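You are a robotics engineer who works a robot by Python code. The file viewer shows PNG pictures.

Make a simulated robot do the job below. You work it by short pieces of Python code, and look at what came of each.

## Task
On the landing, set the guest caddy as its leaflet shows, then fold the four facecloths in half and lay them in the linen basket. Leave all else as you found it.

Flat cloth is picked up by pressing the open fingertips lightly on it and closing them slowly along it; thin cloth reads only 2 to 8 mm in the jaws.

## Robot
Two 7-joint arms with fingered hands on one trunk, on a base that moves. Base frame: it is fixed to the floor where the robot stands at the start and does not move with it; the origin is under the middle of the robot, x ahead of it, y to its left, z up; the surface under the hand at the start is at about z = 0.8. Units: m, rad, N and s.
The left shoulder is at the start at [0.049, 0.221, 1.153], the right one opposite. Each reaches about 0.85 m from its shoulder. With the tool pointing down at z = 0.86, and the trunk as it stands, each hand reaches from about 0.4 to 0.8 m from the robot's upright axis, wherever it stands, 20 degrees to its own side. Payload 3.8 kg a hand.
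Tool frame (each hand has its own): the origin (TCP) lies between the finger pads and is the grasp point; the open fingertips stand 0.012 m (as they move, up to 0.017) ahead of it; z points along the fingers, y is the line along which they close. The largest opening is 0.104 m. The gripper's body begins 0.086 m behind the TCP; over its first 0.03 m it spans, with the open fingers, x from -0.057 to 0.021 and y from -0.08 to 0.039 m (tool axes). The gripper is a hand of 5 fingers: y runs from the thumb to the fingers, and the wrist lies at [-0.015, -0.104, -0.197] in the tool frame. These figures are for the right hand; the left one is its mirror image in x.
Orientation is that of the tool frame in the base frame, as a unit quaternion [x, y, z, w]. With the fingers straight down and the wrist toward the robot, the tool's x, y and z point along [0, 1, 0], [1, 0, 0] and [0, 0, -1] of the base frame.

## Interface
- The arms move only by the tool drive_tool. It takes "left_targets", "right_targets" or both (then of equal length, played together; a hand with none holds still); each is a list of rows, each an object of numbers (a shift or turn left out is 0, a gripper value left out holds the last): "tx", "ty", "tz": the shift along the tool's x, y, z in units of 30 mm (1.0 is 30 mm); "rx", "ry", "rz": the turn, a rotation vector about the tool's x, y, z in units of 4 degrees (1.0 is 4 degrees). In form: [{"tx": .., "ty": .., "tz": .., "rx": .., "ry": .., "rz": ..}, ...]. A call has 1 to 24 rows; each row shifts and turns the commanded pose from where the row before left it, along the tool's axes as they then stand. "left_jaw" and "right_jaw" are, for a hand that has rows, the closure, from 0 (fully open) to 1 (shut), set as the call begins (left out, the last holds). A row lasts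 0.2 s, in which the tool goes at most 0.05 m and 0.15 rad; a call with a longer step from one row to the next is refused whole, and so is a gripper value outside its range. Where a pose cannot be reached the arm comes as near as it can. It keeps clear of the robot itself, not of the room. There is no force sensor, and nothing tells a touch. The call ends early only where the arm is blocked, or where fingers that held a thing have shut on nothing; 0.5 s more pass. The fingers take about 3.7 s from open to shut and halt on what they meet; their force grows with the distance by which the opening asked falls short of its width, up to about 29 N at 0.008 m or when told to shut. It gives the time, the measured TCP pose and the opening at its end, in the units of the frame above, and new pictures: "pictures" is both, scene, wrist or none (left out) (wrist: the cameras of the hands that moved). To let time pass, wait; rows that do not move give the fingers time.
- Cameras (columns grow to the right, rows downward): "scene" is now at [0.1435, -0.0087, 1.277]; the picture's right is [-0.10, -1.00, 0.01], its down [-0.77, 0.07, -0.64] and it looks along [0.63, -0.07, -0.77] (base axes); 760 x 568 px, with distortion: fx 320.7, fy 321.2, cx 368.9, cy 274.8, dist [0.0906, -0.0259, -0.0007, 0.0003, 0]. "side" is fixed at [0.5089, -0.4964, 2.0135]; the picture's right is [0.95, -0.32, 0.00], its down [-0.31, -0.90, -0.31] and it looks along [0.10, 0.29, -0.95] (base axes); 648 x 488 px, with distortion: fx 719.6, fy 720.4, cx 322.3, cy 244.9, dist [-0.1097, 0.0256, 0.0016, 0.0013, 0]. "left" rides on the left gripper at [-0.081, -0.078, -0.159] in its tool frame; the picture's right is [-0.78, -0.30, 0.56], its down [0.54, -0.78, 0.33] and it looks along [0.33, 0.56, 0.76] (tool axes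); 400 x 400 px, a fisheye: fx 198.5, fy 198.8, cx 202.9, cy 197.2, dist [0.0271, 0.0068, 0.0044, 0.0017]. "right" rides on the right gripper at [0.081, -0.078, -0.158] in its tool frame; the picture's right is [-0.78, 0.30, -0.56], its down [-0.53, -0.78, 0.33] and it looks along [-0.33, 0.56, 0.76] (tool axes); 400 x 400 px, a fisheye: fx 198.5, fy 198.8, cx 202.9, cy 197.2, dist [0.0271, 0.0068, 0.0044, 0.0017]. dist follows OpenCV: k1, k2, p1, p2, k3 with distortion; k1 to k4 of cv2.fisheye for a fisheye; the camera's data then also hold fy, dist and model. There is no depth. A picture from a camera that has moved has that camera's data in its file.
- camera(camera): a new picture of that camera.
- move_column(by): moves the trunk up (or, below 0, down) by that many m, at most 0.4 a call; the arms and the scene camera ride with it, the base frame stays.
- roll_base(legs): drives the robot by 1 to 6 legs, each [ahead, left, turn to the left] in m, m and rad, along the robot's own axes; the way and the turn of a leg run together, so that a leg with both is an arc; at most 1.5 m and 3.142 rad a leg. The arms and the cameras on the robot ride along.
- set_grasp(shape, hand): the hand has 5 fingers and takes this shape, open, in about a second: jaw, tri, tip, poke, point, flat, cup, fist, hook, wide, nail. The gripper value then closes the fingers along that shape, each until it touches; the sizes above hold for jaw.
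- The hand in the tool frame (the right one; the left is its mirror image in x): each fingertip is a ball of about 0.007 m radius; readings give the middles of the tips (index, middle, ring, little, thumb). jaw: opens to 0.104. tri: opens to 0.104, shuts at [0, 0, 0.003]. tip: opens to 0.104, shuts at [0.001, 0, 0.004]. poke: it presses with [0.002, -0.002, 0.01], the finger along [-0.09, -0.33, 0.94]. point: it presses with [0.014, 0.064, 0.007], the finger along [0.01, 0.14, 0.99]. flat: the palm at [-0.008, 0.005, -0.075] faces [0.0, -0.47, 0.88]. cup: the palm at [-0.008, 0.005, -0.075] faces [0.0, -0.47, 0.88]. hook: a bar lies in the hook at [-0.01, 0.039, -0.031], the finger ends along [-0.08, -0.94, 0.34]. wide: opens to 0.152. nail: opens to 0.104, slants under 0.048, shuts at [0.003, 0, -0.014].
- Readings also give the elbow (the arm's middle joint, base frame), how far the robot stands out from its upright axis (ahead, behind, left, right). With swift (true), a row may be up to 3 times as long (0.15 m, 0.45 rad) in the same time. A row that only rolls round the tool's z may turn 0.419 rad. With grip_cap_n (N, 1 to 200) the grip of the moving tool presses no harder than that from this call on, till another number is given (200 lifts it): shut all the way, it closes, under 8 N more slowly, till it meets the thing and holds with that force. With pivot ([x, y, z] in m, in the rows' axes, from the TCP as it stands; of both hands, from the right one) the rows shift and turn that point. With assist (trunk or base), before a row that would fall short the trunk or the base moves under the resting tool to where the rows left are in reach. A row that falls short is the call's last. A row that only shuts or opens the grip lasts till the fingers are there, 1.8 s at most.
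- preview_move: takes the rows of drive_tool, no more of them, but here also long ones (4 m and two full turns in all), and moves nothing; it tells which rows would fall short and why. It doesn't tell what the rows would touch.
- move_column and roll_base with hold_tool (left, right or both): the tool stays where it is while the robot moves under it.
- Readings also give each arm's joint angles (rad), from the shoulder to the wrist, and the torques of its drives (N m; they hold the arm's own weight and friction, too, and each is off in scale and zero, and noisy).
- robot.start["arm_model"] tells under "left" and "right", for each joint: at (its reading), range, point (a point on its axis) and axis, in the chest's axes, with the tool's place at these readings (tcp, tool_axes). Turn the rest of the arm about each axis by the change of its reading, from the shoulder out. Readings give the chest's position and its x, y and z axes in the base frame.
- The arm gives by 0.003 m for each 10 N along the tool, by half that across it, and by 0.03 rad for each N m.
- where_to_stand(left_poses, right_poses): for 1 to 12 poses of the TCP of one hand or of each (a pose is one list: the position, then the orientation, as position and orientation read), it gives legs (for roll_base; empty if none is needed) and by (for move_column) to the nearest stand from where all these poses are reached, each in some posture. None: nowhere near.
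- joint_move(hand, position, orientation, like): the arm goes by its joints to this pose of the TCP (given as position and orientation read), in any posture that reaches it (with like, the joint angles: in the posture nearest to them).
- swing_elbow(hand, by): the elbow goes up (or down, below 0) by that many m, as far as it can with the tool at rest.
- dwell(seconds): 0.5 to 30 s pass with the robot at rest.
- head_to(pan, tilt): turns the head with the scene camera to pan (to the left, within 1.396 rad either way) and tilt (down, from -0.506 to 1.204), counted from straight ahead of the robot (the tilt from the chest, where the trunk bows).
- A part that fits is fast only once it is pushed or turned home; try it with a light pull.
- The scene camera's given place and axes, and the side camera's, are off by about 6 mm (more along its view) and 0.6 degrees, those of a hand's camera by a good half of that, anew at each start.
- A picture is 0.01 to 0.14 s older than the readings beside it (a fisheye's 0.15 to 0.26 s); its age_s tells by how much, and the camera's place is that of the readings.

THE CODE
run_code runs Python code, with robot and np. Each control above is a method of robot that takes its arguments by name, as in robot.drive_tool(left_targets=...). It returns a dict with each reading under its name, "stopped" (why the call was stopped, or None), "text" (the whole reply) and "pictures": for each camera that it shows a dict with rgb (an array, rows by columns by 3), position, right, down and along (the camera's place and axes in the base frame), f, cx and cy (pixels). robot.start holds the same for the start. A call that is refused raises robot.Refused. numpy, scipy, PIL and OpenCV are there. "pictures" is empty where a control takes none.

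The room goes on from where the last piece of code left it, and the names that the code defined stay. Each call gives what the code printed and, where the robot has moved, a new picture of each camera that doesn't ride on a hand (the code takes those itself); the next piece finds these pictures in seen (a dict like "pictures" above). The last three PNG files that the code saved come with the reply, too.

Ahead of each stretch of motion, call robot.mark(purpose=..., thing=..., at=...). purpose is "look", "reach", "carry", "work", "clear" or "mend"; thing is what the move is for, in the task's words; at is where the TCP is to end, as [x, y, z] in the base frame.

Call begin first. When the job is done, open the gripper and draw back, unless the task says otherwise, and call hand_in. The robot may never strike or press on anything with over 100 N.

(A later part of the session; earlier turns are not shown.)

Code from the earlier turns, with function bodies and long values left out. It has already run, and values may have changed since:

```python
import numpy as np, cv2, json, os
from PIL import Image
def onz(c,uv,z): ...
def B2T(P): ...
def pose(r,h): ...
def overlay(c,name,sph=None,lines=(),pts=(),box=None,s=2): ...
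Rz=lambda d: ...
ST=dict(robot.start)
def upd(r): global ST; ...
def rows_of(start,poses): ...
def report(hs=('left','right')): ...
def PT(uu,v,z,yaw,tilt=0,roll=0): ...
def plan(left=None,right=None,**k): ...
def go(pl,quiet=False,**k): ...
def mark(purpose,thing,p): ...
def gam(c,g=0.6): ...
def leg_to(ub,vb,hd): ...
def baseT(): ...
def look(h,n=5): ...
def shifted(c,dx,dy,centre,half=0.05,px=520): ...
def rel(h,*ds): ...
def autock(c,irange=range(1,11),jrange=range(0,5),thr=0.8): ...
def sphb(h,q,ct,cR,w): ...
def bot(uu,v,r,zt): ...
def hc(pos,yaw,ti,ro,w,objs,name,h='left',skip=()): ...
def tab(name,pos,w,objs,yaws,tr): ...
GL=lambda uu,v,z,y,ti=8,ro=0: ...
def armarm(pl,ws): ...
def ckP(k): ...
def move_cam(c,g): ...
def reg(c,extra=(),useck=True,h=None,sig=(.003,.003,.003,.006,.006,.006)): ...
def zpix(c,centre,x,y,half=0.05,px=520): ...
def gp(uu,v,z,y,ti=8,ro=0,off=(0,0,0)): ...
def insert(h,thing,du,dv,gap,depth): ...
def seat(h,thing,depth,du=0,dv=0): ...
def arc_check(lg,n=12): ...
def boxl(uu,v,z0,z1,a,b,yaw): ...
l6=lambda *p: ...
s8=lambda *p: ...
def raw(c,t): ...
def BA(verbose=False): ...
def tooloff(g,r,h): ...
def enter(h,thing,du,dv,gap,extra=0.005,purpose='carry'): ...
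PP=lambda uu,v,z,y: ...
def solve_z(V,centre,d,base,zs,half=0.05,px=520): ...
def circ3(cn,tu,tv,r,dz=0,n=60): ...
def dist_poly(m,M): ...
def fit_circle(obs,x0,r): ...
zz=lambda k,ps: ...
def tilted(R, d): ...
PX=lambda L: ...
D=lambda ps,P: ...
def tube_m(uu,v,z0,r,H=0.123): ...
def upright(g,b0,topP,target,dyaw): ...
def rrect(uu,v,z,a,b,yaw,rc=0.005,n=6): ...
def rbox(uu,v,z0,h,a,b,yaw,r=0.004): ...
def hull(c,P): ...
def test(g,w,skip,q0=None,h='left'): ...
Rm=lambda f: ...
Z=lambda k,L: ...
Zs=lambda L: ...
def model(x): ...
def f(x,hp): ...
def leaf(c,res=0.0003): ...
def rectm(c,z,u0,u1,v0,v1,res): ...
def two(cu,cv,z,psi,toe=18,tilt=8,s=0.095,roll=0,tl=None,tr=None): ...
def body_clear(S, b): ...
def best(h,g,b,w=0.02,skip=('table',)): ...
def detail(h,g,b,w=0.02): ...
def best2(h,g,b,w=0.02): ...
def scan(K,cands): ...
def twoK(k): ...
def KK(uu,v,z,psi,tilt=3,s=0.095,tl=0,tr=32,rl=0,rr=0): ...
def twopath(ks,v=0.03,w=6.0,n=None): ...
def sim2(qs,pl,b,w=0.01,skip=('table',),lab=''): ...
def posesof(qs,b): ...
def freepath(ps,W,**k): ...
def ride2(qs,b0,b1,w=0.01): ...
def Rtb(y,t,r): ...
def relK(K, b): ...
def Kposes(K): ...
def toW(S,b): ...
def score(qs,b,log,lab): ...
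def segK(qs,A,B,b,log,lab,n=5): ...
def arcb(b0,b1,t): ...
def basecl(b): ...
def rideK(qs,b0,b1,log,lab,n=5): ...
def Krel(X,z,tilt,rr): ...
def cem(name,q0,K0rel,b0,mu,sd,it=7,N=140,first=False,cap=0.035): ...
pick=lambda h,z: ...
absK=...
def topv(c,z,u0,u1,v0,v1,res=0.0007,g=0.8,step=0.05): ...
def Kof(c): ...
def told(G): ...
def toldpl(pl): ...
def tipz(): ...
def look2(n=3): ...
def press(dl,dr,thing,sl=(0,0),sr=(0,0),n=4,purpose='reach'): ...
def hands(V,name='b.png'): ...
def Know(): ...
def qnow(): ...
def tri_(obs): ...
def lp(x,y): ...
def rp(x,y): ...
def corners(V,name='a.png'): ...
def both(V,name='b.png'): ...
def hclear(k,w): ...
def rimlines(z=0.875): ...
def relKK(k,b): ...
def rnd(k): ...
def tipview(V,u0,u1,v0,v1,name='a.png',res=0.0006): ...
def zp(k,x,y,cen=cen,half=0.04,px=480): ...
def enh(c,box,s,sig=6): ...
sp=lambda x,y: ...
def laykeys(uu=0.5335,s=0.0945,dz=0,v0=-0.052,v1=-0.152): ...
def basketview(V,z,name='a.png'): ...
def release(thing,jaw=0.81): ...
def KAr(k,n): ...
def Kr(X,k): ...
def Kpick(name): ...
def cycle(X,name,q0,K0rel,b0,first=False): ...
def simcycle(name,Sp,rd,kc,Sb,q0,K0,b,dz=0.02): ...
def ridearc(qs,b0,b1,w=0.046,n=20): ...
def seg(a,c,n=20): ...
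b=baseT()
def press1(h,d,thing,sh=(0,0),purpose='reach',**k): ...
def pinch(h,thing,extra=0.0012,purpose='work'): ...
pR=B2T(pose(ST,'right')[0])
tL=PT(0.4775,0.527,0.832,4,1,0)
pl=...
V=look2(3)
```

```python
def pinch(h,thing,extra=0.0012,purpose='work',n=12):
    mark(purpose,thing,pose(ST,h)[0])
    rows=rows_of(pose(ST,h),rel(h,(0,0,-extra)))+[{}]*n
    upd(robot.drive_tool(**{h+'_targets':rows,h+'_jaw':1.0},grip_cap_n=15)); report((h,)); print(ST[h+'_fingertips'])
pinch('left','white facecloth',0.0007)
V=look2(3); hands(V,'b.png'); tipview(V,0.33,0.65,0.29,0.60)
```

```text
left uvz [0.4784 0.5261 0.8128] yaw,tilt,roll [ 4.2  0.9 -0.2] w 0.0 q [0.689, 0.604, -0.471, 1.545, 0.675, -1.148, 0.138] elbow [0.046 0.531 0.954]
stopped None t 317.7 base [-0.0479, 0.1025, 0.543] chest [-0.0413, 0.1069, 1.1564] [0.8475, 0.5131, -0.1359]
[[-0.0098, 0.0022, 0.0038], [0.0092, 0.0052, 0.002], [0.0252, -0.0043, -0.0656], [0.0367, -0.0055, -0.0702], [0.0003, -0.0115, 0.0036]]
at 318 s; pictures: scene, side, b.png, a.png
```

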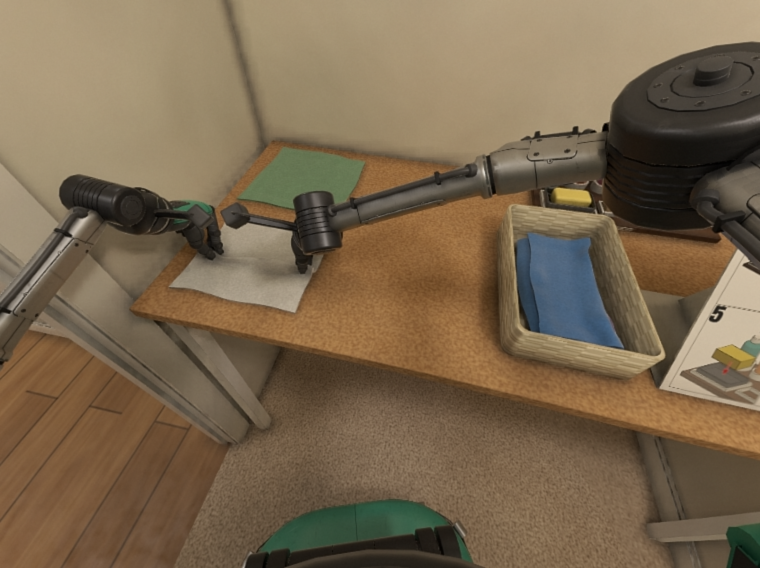

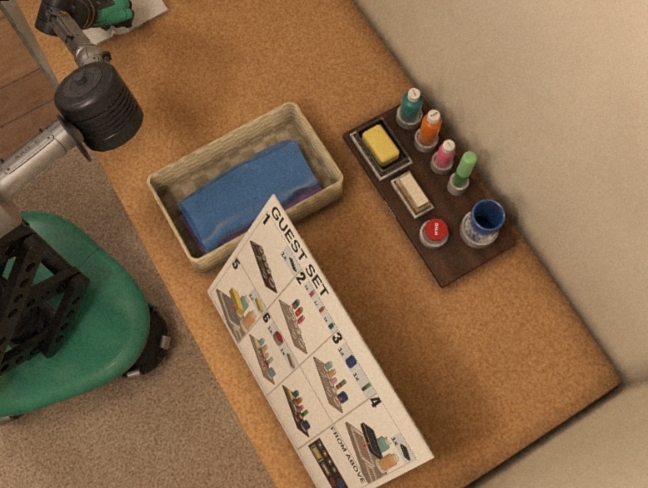

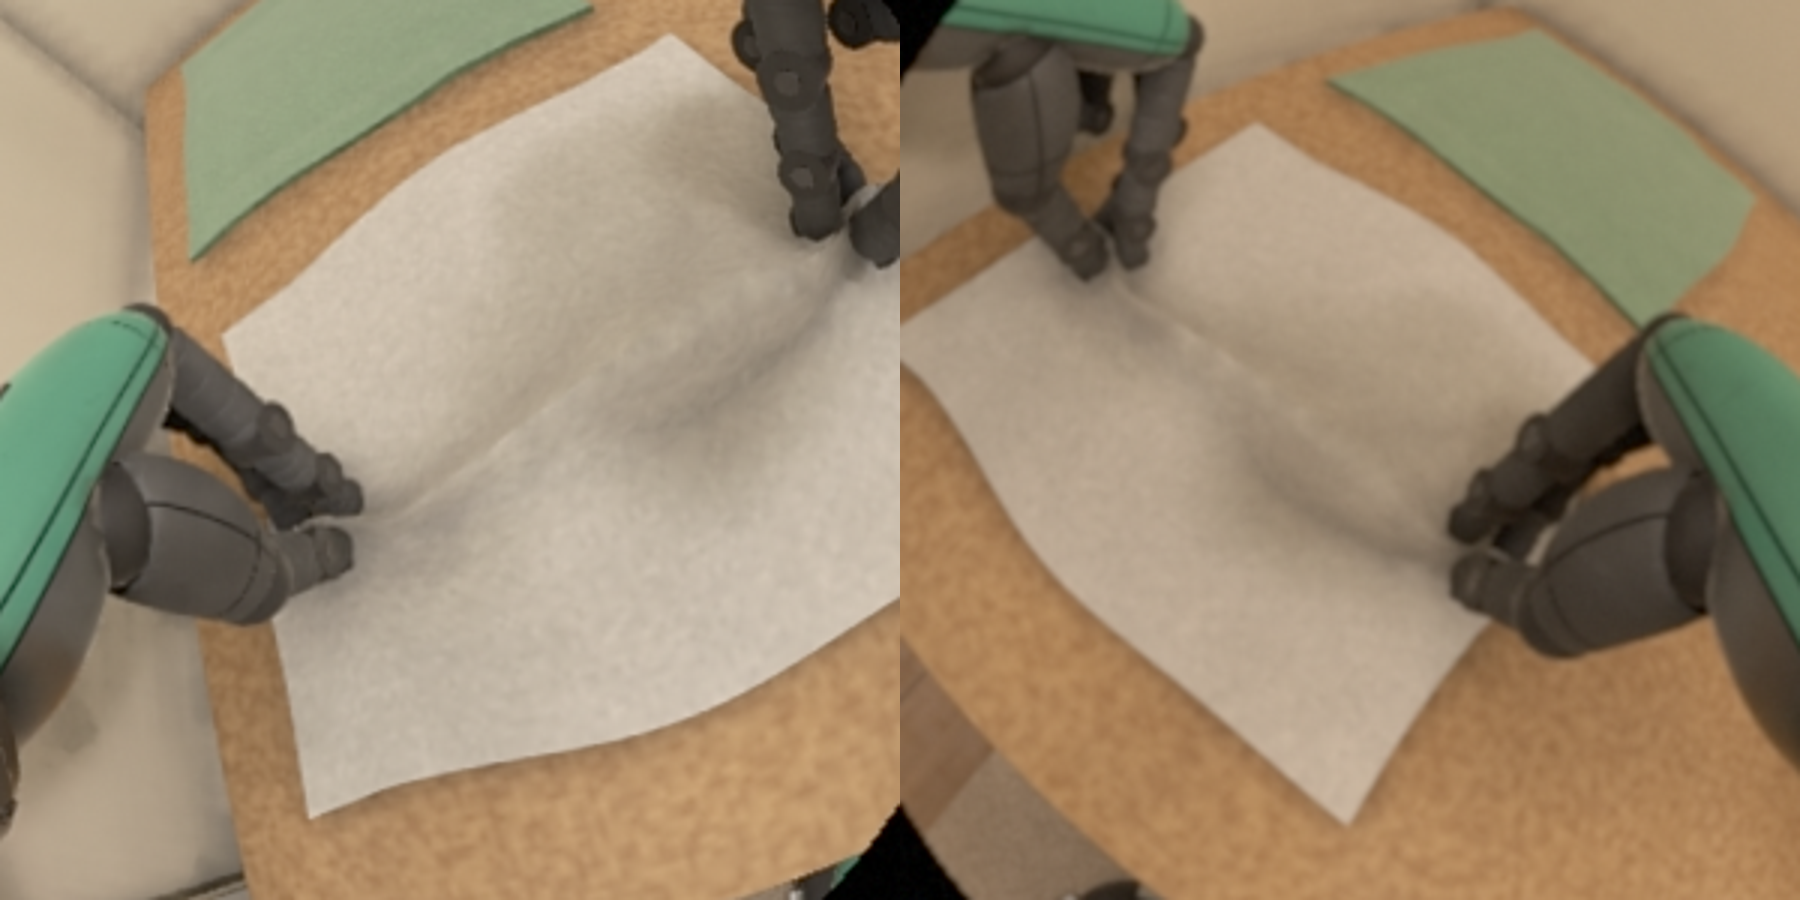

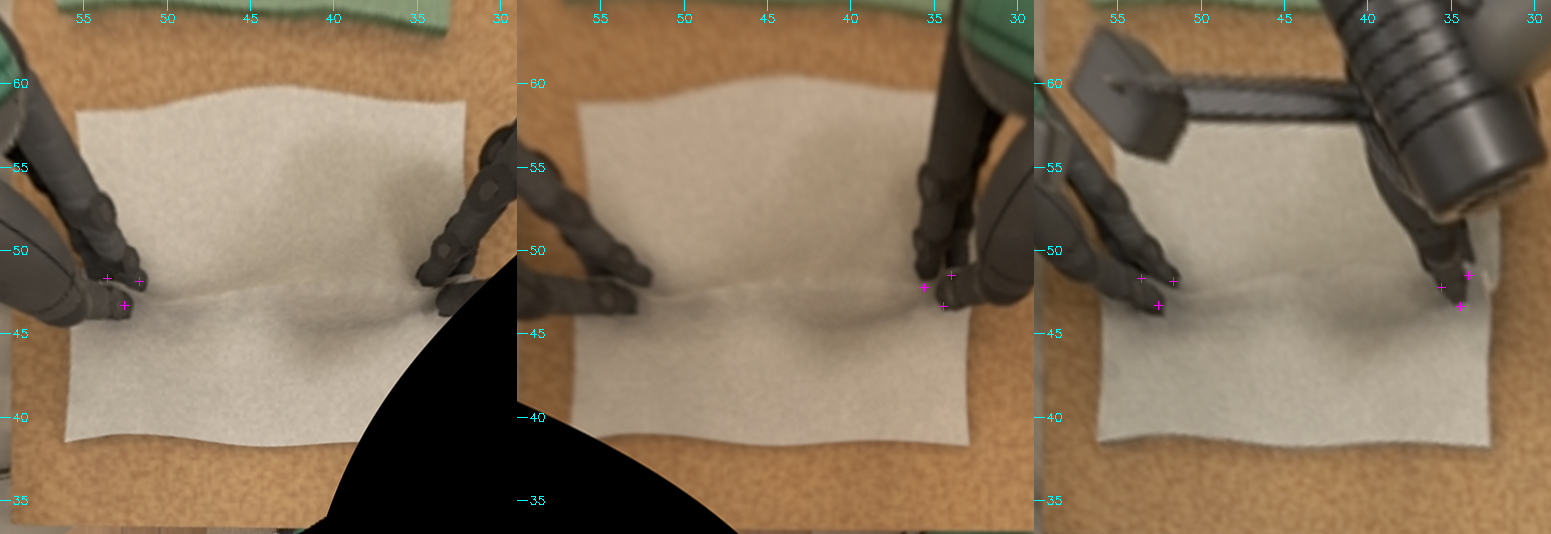

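```python
b=baseT(); K0=Know(); print(rnd(K0))
for Sb,kc in [((0.02,0.16,-30),KK(0.555,0.05,1.012,-26,15,s=0.091,rr=4)),((0.025,0.18,-33),KK(0.56,0.06,1.012,-26,15,s=0.091,rr=4))]:
    Kc=absK(kc,b); K1=dict(K0,z=0.92,u=K0['u']+0.004,v=K0['v']-0.015,tilt=5,tl=-2,tr=22,rr=9,s=0.091)
    pl=twopath([K0,dict(K0,z=K0['z']+0.014),K1,Kc],v=0.022,w=4); q3=sim2(qnow(),pl,b,lab='lift'); ridearc(q3,b,Sb,0.01); print(rnd(Kc),rnd(absK(kc,Sb)))
    LK=laykeys(0.529,s=0.091,dz=0.015,v1=-0.14); q4=sim2(q3,twopath([absK(kc,Sb)]+LK),Sb,lab='lay')
```

```text
{'u': 0.479, 'v': 0.435, 'z': 0.822, 'psi': -1.213, 'tilt': 1.0, 's': 0.092, 'tl': -5.413, 'tr': 15.313, 'rl': 0.2, 'rr': 11.8}
lift n 13 arm-arm 0.031
    l (0.0098, 'wallL', 41, 0) body 0.055 err 0.0000 lim (0.64, 4) q2max 0.64 [ 0.89  0.56 -0.44  1.88  0.76 -1.35  0.19] elb [0.09 0.53 0.99] reach 0.42
    r (0.2062, 'wallL', 37, 0) body 0.035 err 0.0000 lim (0.37, 4) q2max 0.66 [ 2.2   0.66 -1.99  2.15  0.88 -1.11  1.68] elb [ 0.36 -0.16  1.26] reach 0.35
  arc {'left': (0.0296, 'wallL', 51, np.float64(0.37)), 'right': (0.123, 'bL', 19, np.float64(0.74))} base 0.125
{'u': 0.486, 'v': 0.334, 'z': 1.012, 'psi': -7.488, 'tilt': 15.0, 's': 0.091, 'tl': 0.0, 'tr': 32.0, 'rl': 0.0, 'rr': 4.0} {'u': 0.526, 'v': -0.074, 'z': 1.012, 'psi': -56.0, 'tilt': 15.0, 's': 0.091, 'tl': 0.0, 'tr': 32.0, 'rl': 0.0, 'rr': 4.0}
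lay n 14 arm-arm 0.052
    l (0.0231, 'bF', 16, 13) body 0.037 err 0.0000 lim (0.64, 2) q2max 0.56 [ 0.93  0.24 -0.5   1.08  1.25 -0.98 -0.94] elb [0.4  0.26 0.97] reach 0.56
    r (0.0111, 'bN', 11, 13) body 0.024 err 0.0000 lim (0.25, 6) q2max 0.61 [ 1.95  0.13 -2.25  1.85  0.84 -1.6   2.36] elb [ 0.2  -0.21  1.2 ] reach 0.42
lift n 13 arm-arm 0.031
    l (0.0098, 'wallL', 41, 0) body 0.056 err 0.0000 lim (0.66, 4) q2max 0.64 [ 0.89  0.57 -0.43  1.86  0.78 -1.34  0.17] elb [0.09 0.54 0.99] reach 0.42
    r (0.2062, 'wallL', 37, 0) body 0.035 err 0.0000 lim (0.4, 4) q2max 0.62 [ 2.19  0.62 -1.98  2.11  0.89 -1.11  1.68] elb [ 0.36 -0.15  1.26] reach 0.36
  arc {'left': (0.0213, 'wallL', 51, np.float64(0.37)), 'right': (0.123, 'bL', 19, np.float64(0.74))} base 0.119
{'u': 0.488, 'v': 0.345, 'z': 1.012, 'psi': -7.488, 'tilt': 15.0, 's': 0.091, 'tl': 0.0, 'tr': 32.0, 'rl': 0.0, 'rr': 4.0} {'u': 0.527, 'v': -0.075, 'z': 1.012, 'psi': -59.0, 'tilt': 15.0, 's': 0.091, 'tl': 0.0, 'tr': 32.0, 'rl': 0.0, 'rr': 4.0}
lay n 13 arm-arm 0.052
    l (0.0231, 'bF', 16, 12) body 0.039 err 0.0000 lim (0.67, 2) q2max 0.57 [ 0.91  0.27 -0.49  1.12  1.23 -0.96 -0.9 ] elb [0.41 0.27 0.97] reach 0.56
    r (0.0111, 'bN', 11, 12) body 0.024 err 0.0000 lim (0.29, 6) q2max 0.57 [ 1.95  0.13 -2.25  1.84  0.81 -1.56  2.32] elb [ 0.18 -0.2   1.2 ] reach 0.42
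at 318 s; pictures: none, as the robot has not moved
```

```python
pl=toldpl(pl); mark('work','white facecloth',pl['left'][-1][0]); go(pl); print(ST['left_fingertips'],ST['right_fingertips'])
V=look2(3); both(V); Image.fromarray(overlay(gam(V['scene'],0.9),None,box=(190,120,430,280),s=5)).save('a.png')
```

```text
left uvz [0.496  0.4351 1.006 ] yaw,tilt,roll [-7.8 14.9 -0.1] w 0.0 q [0.88, 0.569, -0.424, 1.857, 0.78, -1.333, 0.161] elbow [0.084 0.537 0.984]
right uvz [0.4783 0.2583 1.0156] yaw,tilt,roll [24.6 14.7  3.8] w 0.0 q [2.192, 0.611, -1.97, 2.082, 0.916, -1.108, 1.649] elbow [ 0.356 -0.147  1.26 ]
stopped None t 320.8 base [-0.0479, 0.1025, 0.543] chest [-0.0413, 0.1075, 1.1568] [0.8475, 0.513, -0.1362]
[[-0.0098, 0.0022, 0.0038], [0.0092, 0.0052, 0.002], [0.0252, -0.0043, -0.0656], [0.0367, -0.0055, -0.0702], [-0.0009, -0.0105, 0.0046]] [[0.0088, 0.002, 0.004], [-0.0084, 0.0034, 0.0025], [-0.0248, -0.0041, -0.0667], [-0.0366, -0.0046, -0.0707], [0.0015, -0.0136, 0.0033]]
at 322 s; pictures: scene, side, b.png, a.png
```

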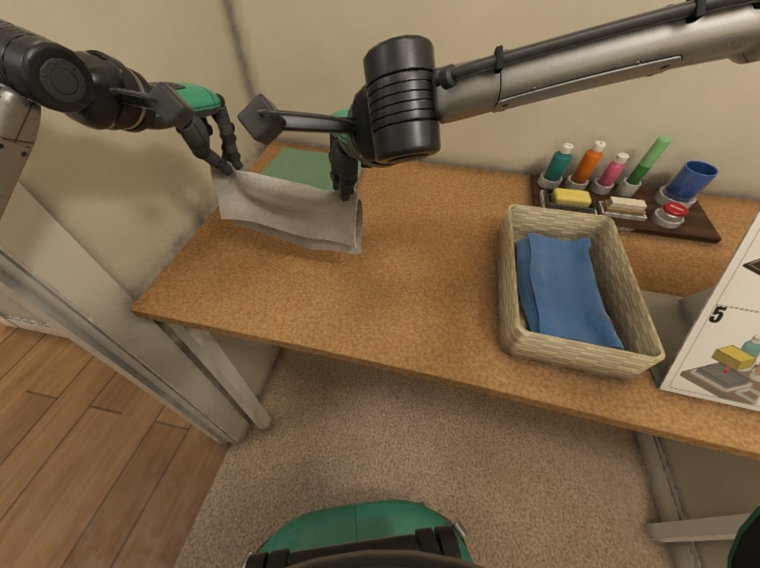

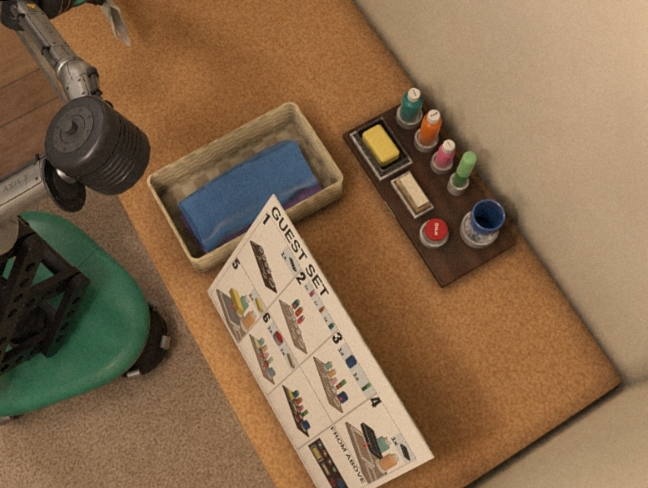

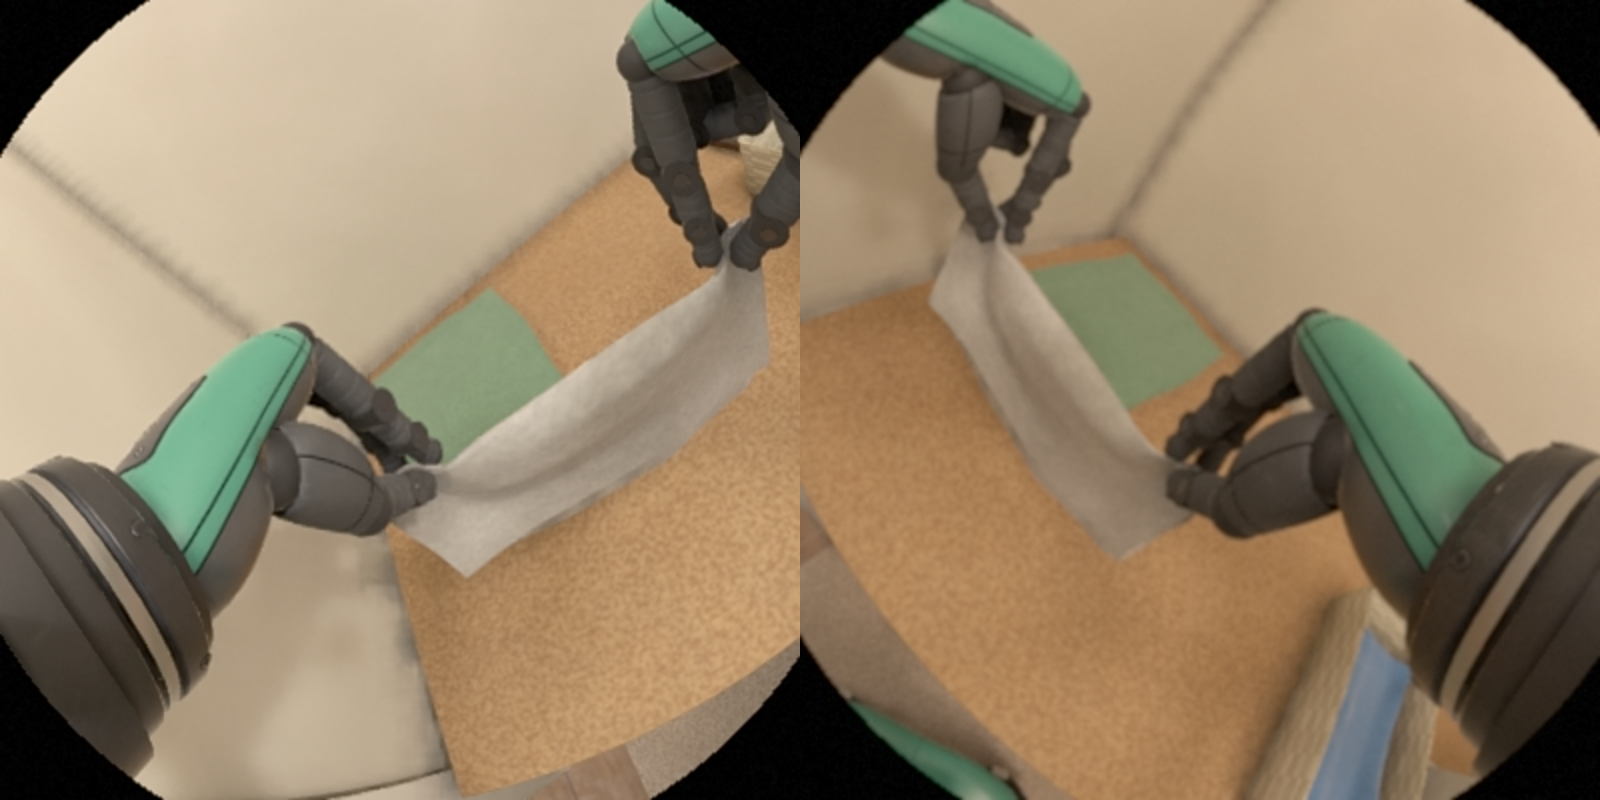

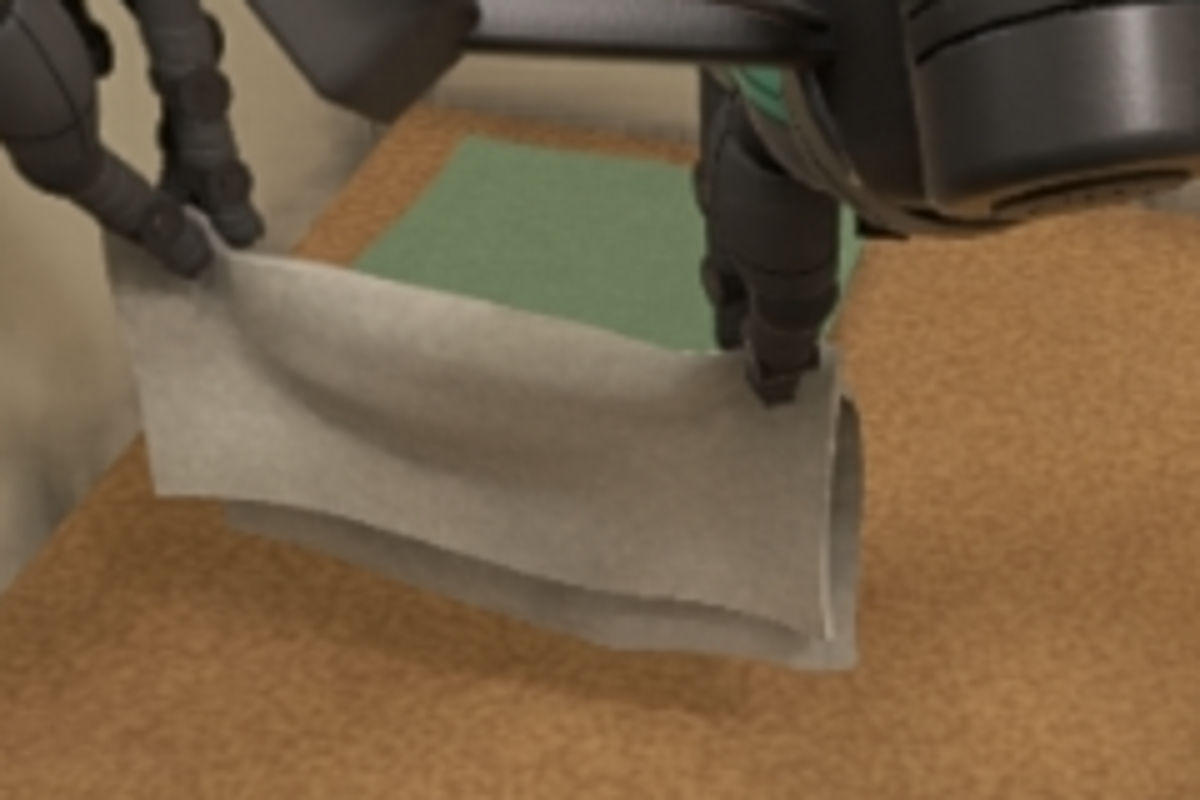

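```python
K0=Know(); print(rnd(K0))
def inK(P,k): d=Rz(-k['psi'])[:2,:2]@(P[:2]-np.array((k['u'],k['v']))); return np.round([d[0],d[1],P[2]-k['z']],3)
for n,o in [('nearL',{'left':(233.5,288.5),'right':(65,150.5),'scene':sp(158,495)}),('nearR',{'left':(384,181),'right':(157.5,280),'scene':sp(830,637)})]:
    P,e=tri_(o); print(n,P,e,inK(P,K0))
ridearc(qnow(),baseT(),Sb,0.01); lg=leg_to(*Sb); print(lg,arc_check(lg).min())
mark('carry','white facecloth',twoK(absK(kc,Sb))['left'][0])
r=upd(robot.roll_base(legs=[lg])); b=baseT(); print(b); K0=Know(); print(rnd(K0))
V=look2(2); both(V)
```

```text
{'u': 0.488, 'v': 0.345, 'z': 1.011, 'psi': -7.194, 'tilt': 14.8, 's': 0.091, 'tl': 0.606, 'tr': 31.794, 'rl': 0.1, 'rr': 3.8}
nearL [0.4732 0.4726 0.912 ] [1.4, 3.1, 1.9] [-0.03   0.125 -0.099]
nearR [0.4624 0.2378 0.9099] [1.3, 2.5, 1.4] [-0.012 -0.11  -0.101]
  arc {'left': (0.0221, 'wallL', 51, np.float64(0.37)), 'right': (0.1295, 'bL', 19, np.float64(0.74))} base 0.119
[0.0416, 0.0778, -0.899] 0.097
(np.float64(0.025516837052545715), np.float64(0.1792506095577748), np.float64(-32.997297506657304))
{'u': 0.528, 'v': -0.076, 'z': 1.01, 'psi': -57.093, 'tilt': 14.8, 's': 0.092, 'tl': 2.107, 'tr': 29.993, 'rl': 0.1, 'rr': 3.8}
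at 326 s; pictures: scene, side, b.png
```

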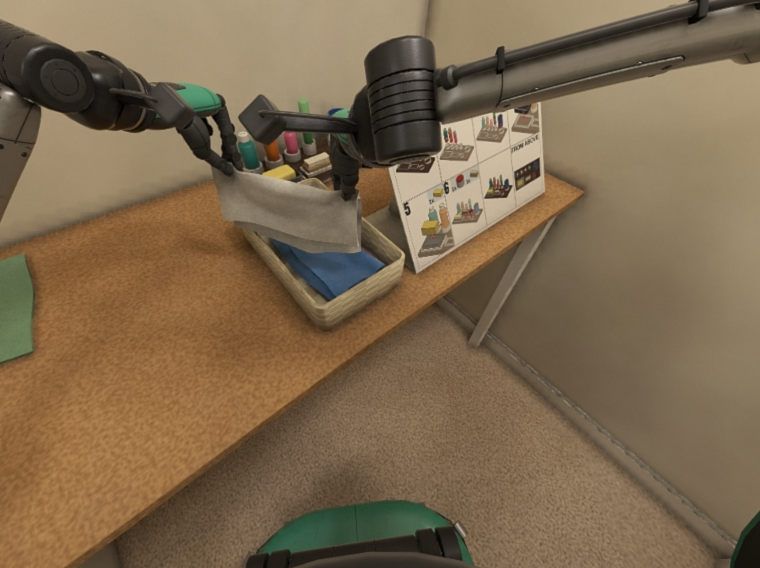

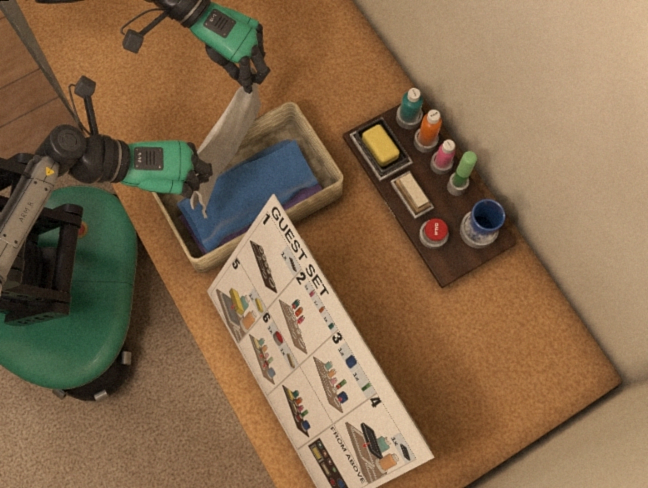

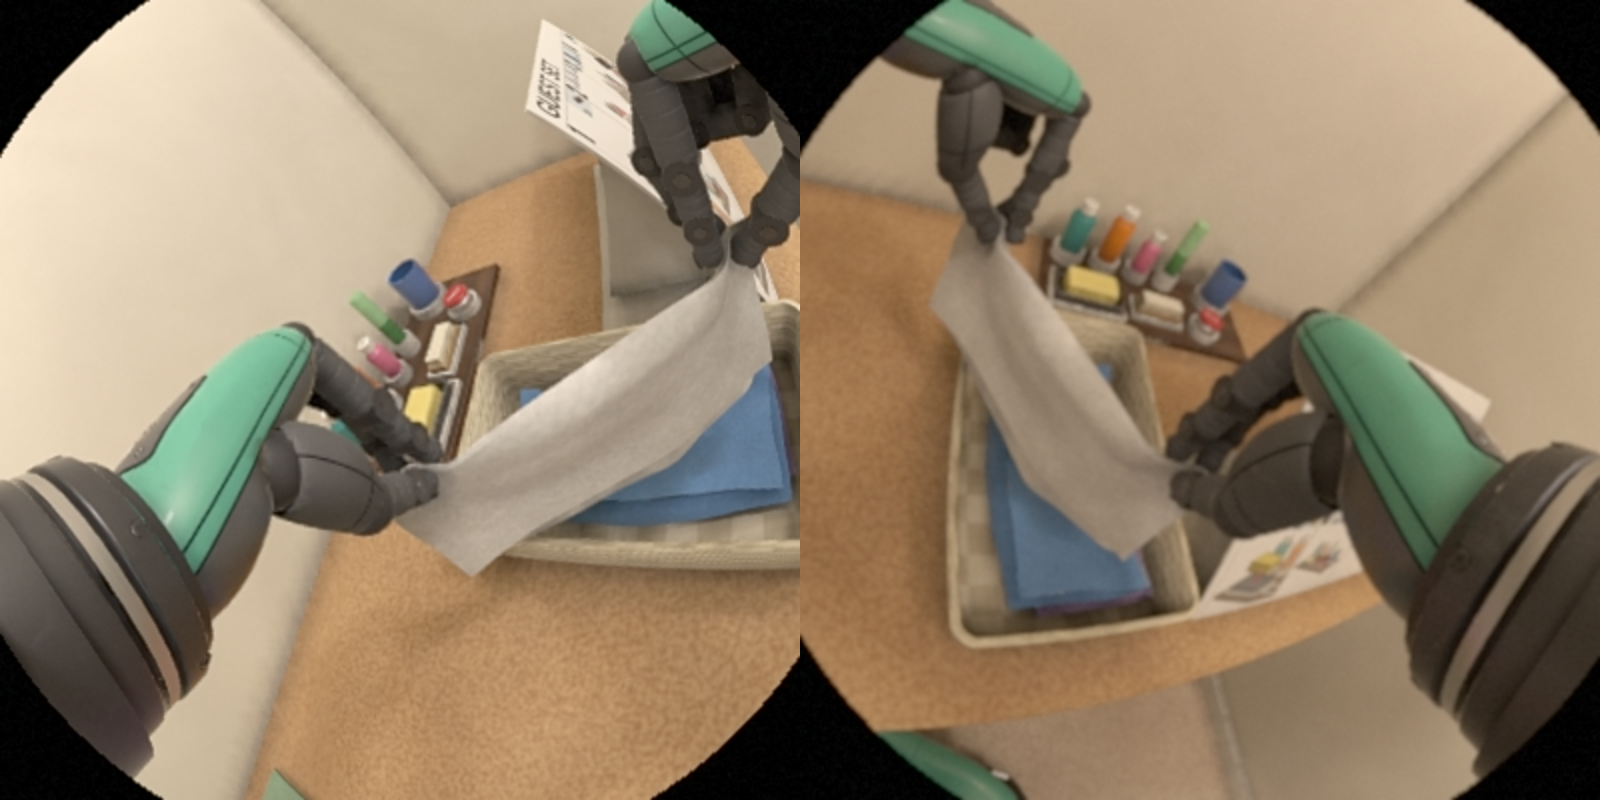

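```python
def LKey(uu,v,z,s,f): return KK(uu,v,z,-90,17+5*f,s=s,tl=0,tr=32,rl=-3*f,rr=2-5*f)
uu,s_=0.526,0.091
pl=twopath([K0,dict(LKey(uu,-0.063,1.006,s_,0),psi=-87),LKey(uu,-0.062,0.958,s_,0.35)],v=0.02,w=4); q2=sim2(qnow(),pl,b,lab='lay')
pl=toldpl(pl); mark('carry','white facecloth',pl['left'][-1][0]); go(pl)
V=look2(2); both(V); Image.fromarray(overlay(gam(V['side'],0.9),None,box=(120,40,380,290),s=4)).save('a.png')
```

```text
lay n 13 arm-arm 0.057
    l (0.0719, 'bL', 19, 12) body 0.051 err 0.0000 lim (0.68, 6) q2max 0.57 [ 0.92  0.48 -0.4   1.46  1.26 -1.23 -0.63] elb [0.43 0.33 0.98] reach 0.50
    r (0.0724, 'bL', 19, 12) body 0.027 err 0.0000 lim (0.29, 6) q2max 0.60 [ 2.08  0.1  -1.98  1.93  1.03 -1.71  2.26] elb [ 0.18 -0.19  1.25] reach 0.40
left uvz [ 0.6139 -0.0622  0.9554] yaw,tilt,roll [-90.3  18.8   1.2] w 0.0 q [0.923, 0.469, -0.408, 1.449, 1.255, -1.223, -0.641] elbow [0.425 0.328 0.984]
right uvz [ 0.4371 -0.0591  0.9616] yaw,tilt,roll [-57.7  18.8   0.5] w 0.0 q [2.08, 0.099, -1.969, 1.911, 1.033, -1.709, 2.25] elbow [ 0.176 -0.184  1.249]
stopped None t 330.0 base [-0.0143, 0.1805, -0.355] chest [-0.0078, 0.1774, 1.1576] [0.9293, -0.3438, -0.1351]
at 330 s; pictures: scene, side, b.png, a.png
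```

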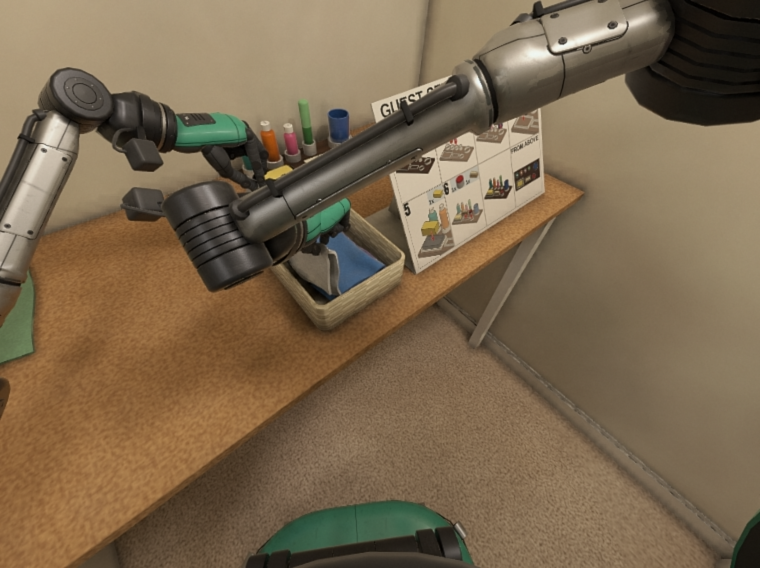

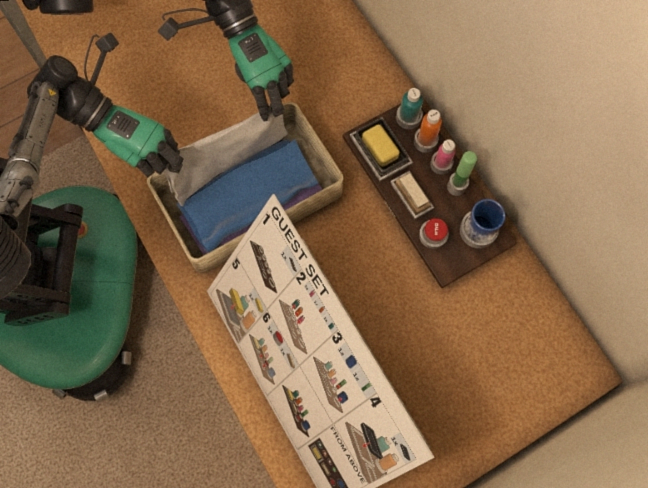

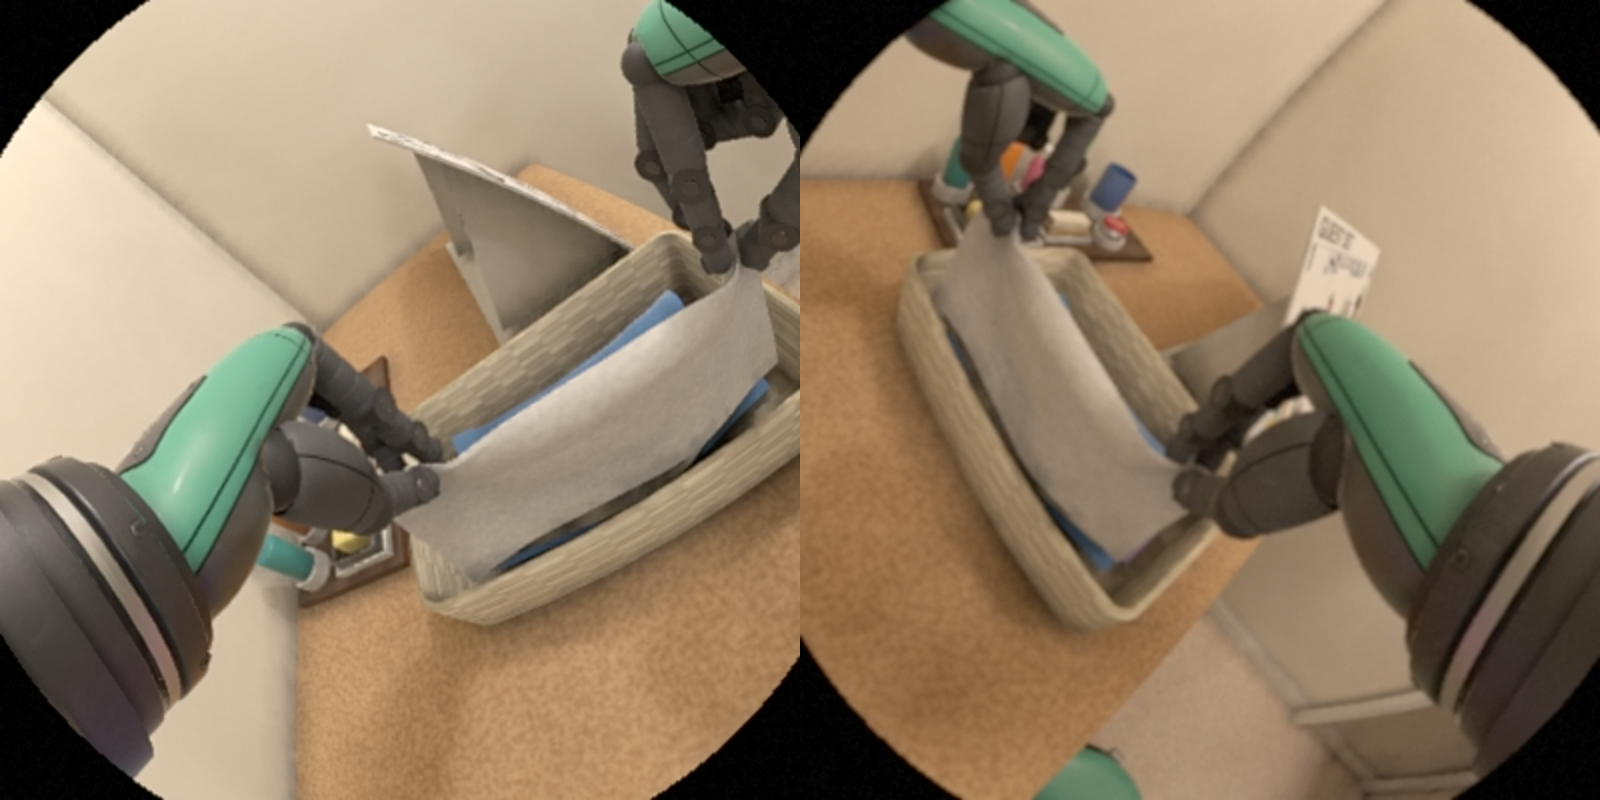

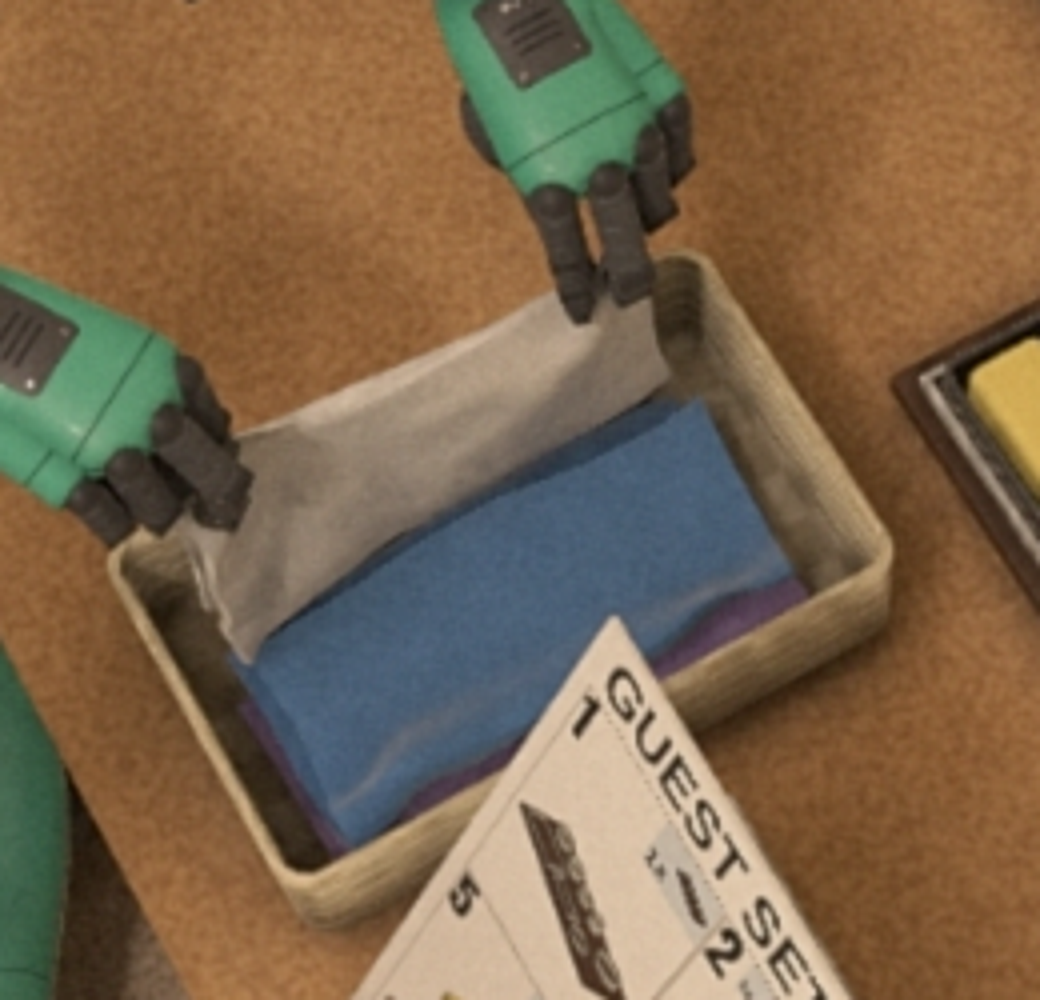

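```python
K0=Know()
def laypath(K0,uu,s,dz=0,v0=-0.062,lead=4,v1=-0.143,z1=0.866):
    T=[(v0-0.008,0.940,0.45,lead),(v0-0.013,0.922,0.55,lead),(v0-0.024,0.905,0.65,lead*0.75)]
    ks=[K0]+[dict(LKey(uu,v,z+dz,s,f),psi=-90+l) for v,z,f,l in T]
    ks+=[dict(LKey(uu,(v0-0.024+v1)/2,(0.905+dz+z1)/2-0.004,s,0.85),psi=-90+lead*0.5),dict(LKey(uu,v1,z1,s,1),psi=-90+lead*0.35)]
    return twopath(ks,v=0.016,w=4)
pl=laypath(K0,uu,s_); q2=sim2(qnow(),pl,b,lab='lay')
pl=toldpl(pl); mark('carry','white facecloth',pl['left'][-1][0]); go(pl)
V=look2(3); both(V); basketview(V,0.828)
```

```text
lay n 11 arm-arm 0.052
    l (0.0292, 'bR', 1, 10) body 0.039 err 0.0000 lim (0.68, 2) q2max 0.48 [ 0.9   0.28 -0.49  1.18  1.19 -0.96 -0.82] elb [0.41 0.28 0.97] reach 0.55
    r (0.0135, 'bN', 21, 10) body 0.028 err 0.0000 lim (0.32, 6) q2max 0.17 [ 1.97  0.17 -2.24  1.88  0.78 -1.56  2.3 ] elb [ 0.17 -0.21  1.21] reach 0.41
left uvz [ 0.6143 -0.1405  0.8622] yaw,tilt,roll [-88.4  21.8   2.9] w 0.0 q [0.904, 0.271, -0.489, 1.166, 1.182, -0.955, -0.822] elbow [0.402 0.276 0.964]
right uvz [ 0.4365 -0.1415  0.8697] yaw,tilt,roll [-56.6  22.   -3.1] w 0.0 q [1.881, 0.23, -2.138, 1.873, 0.71, -1.63, 2.21] elbow [ 0.163 -0.225  1.186]
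stopped None t 332.9 base [-0.0143, 0.1805, -0.355] chest [-0.0074, 0.1775, 1.1566] [0.9291, -0.3438, -0.1366]
at 333 s; pictures: scene, side, b.png, a.png
```

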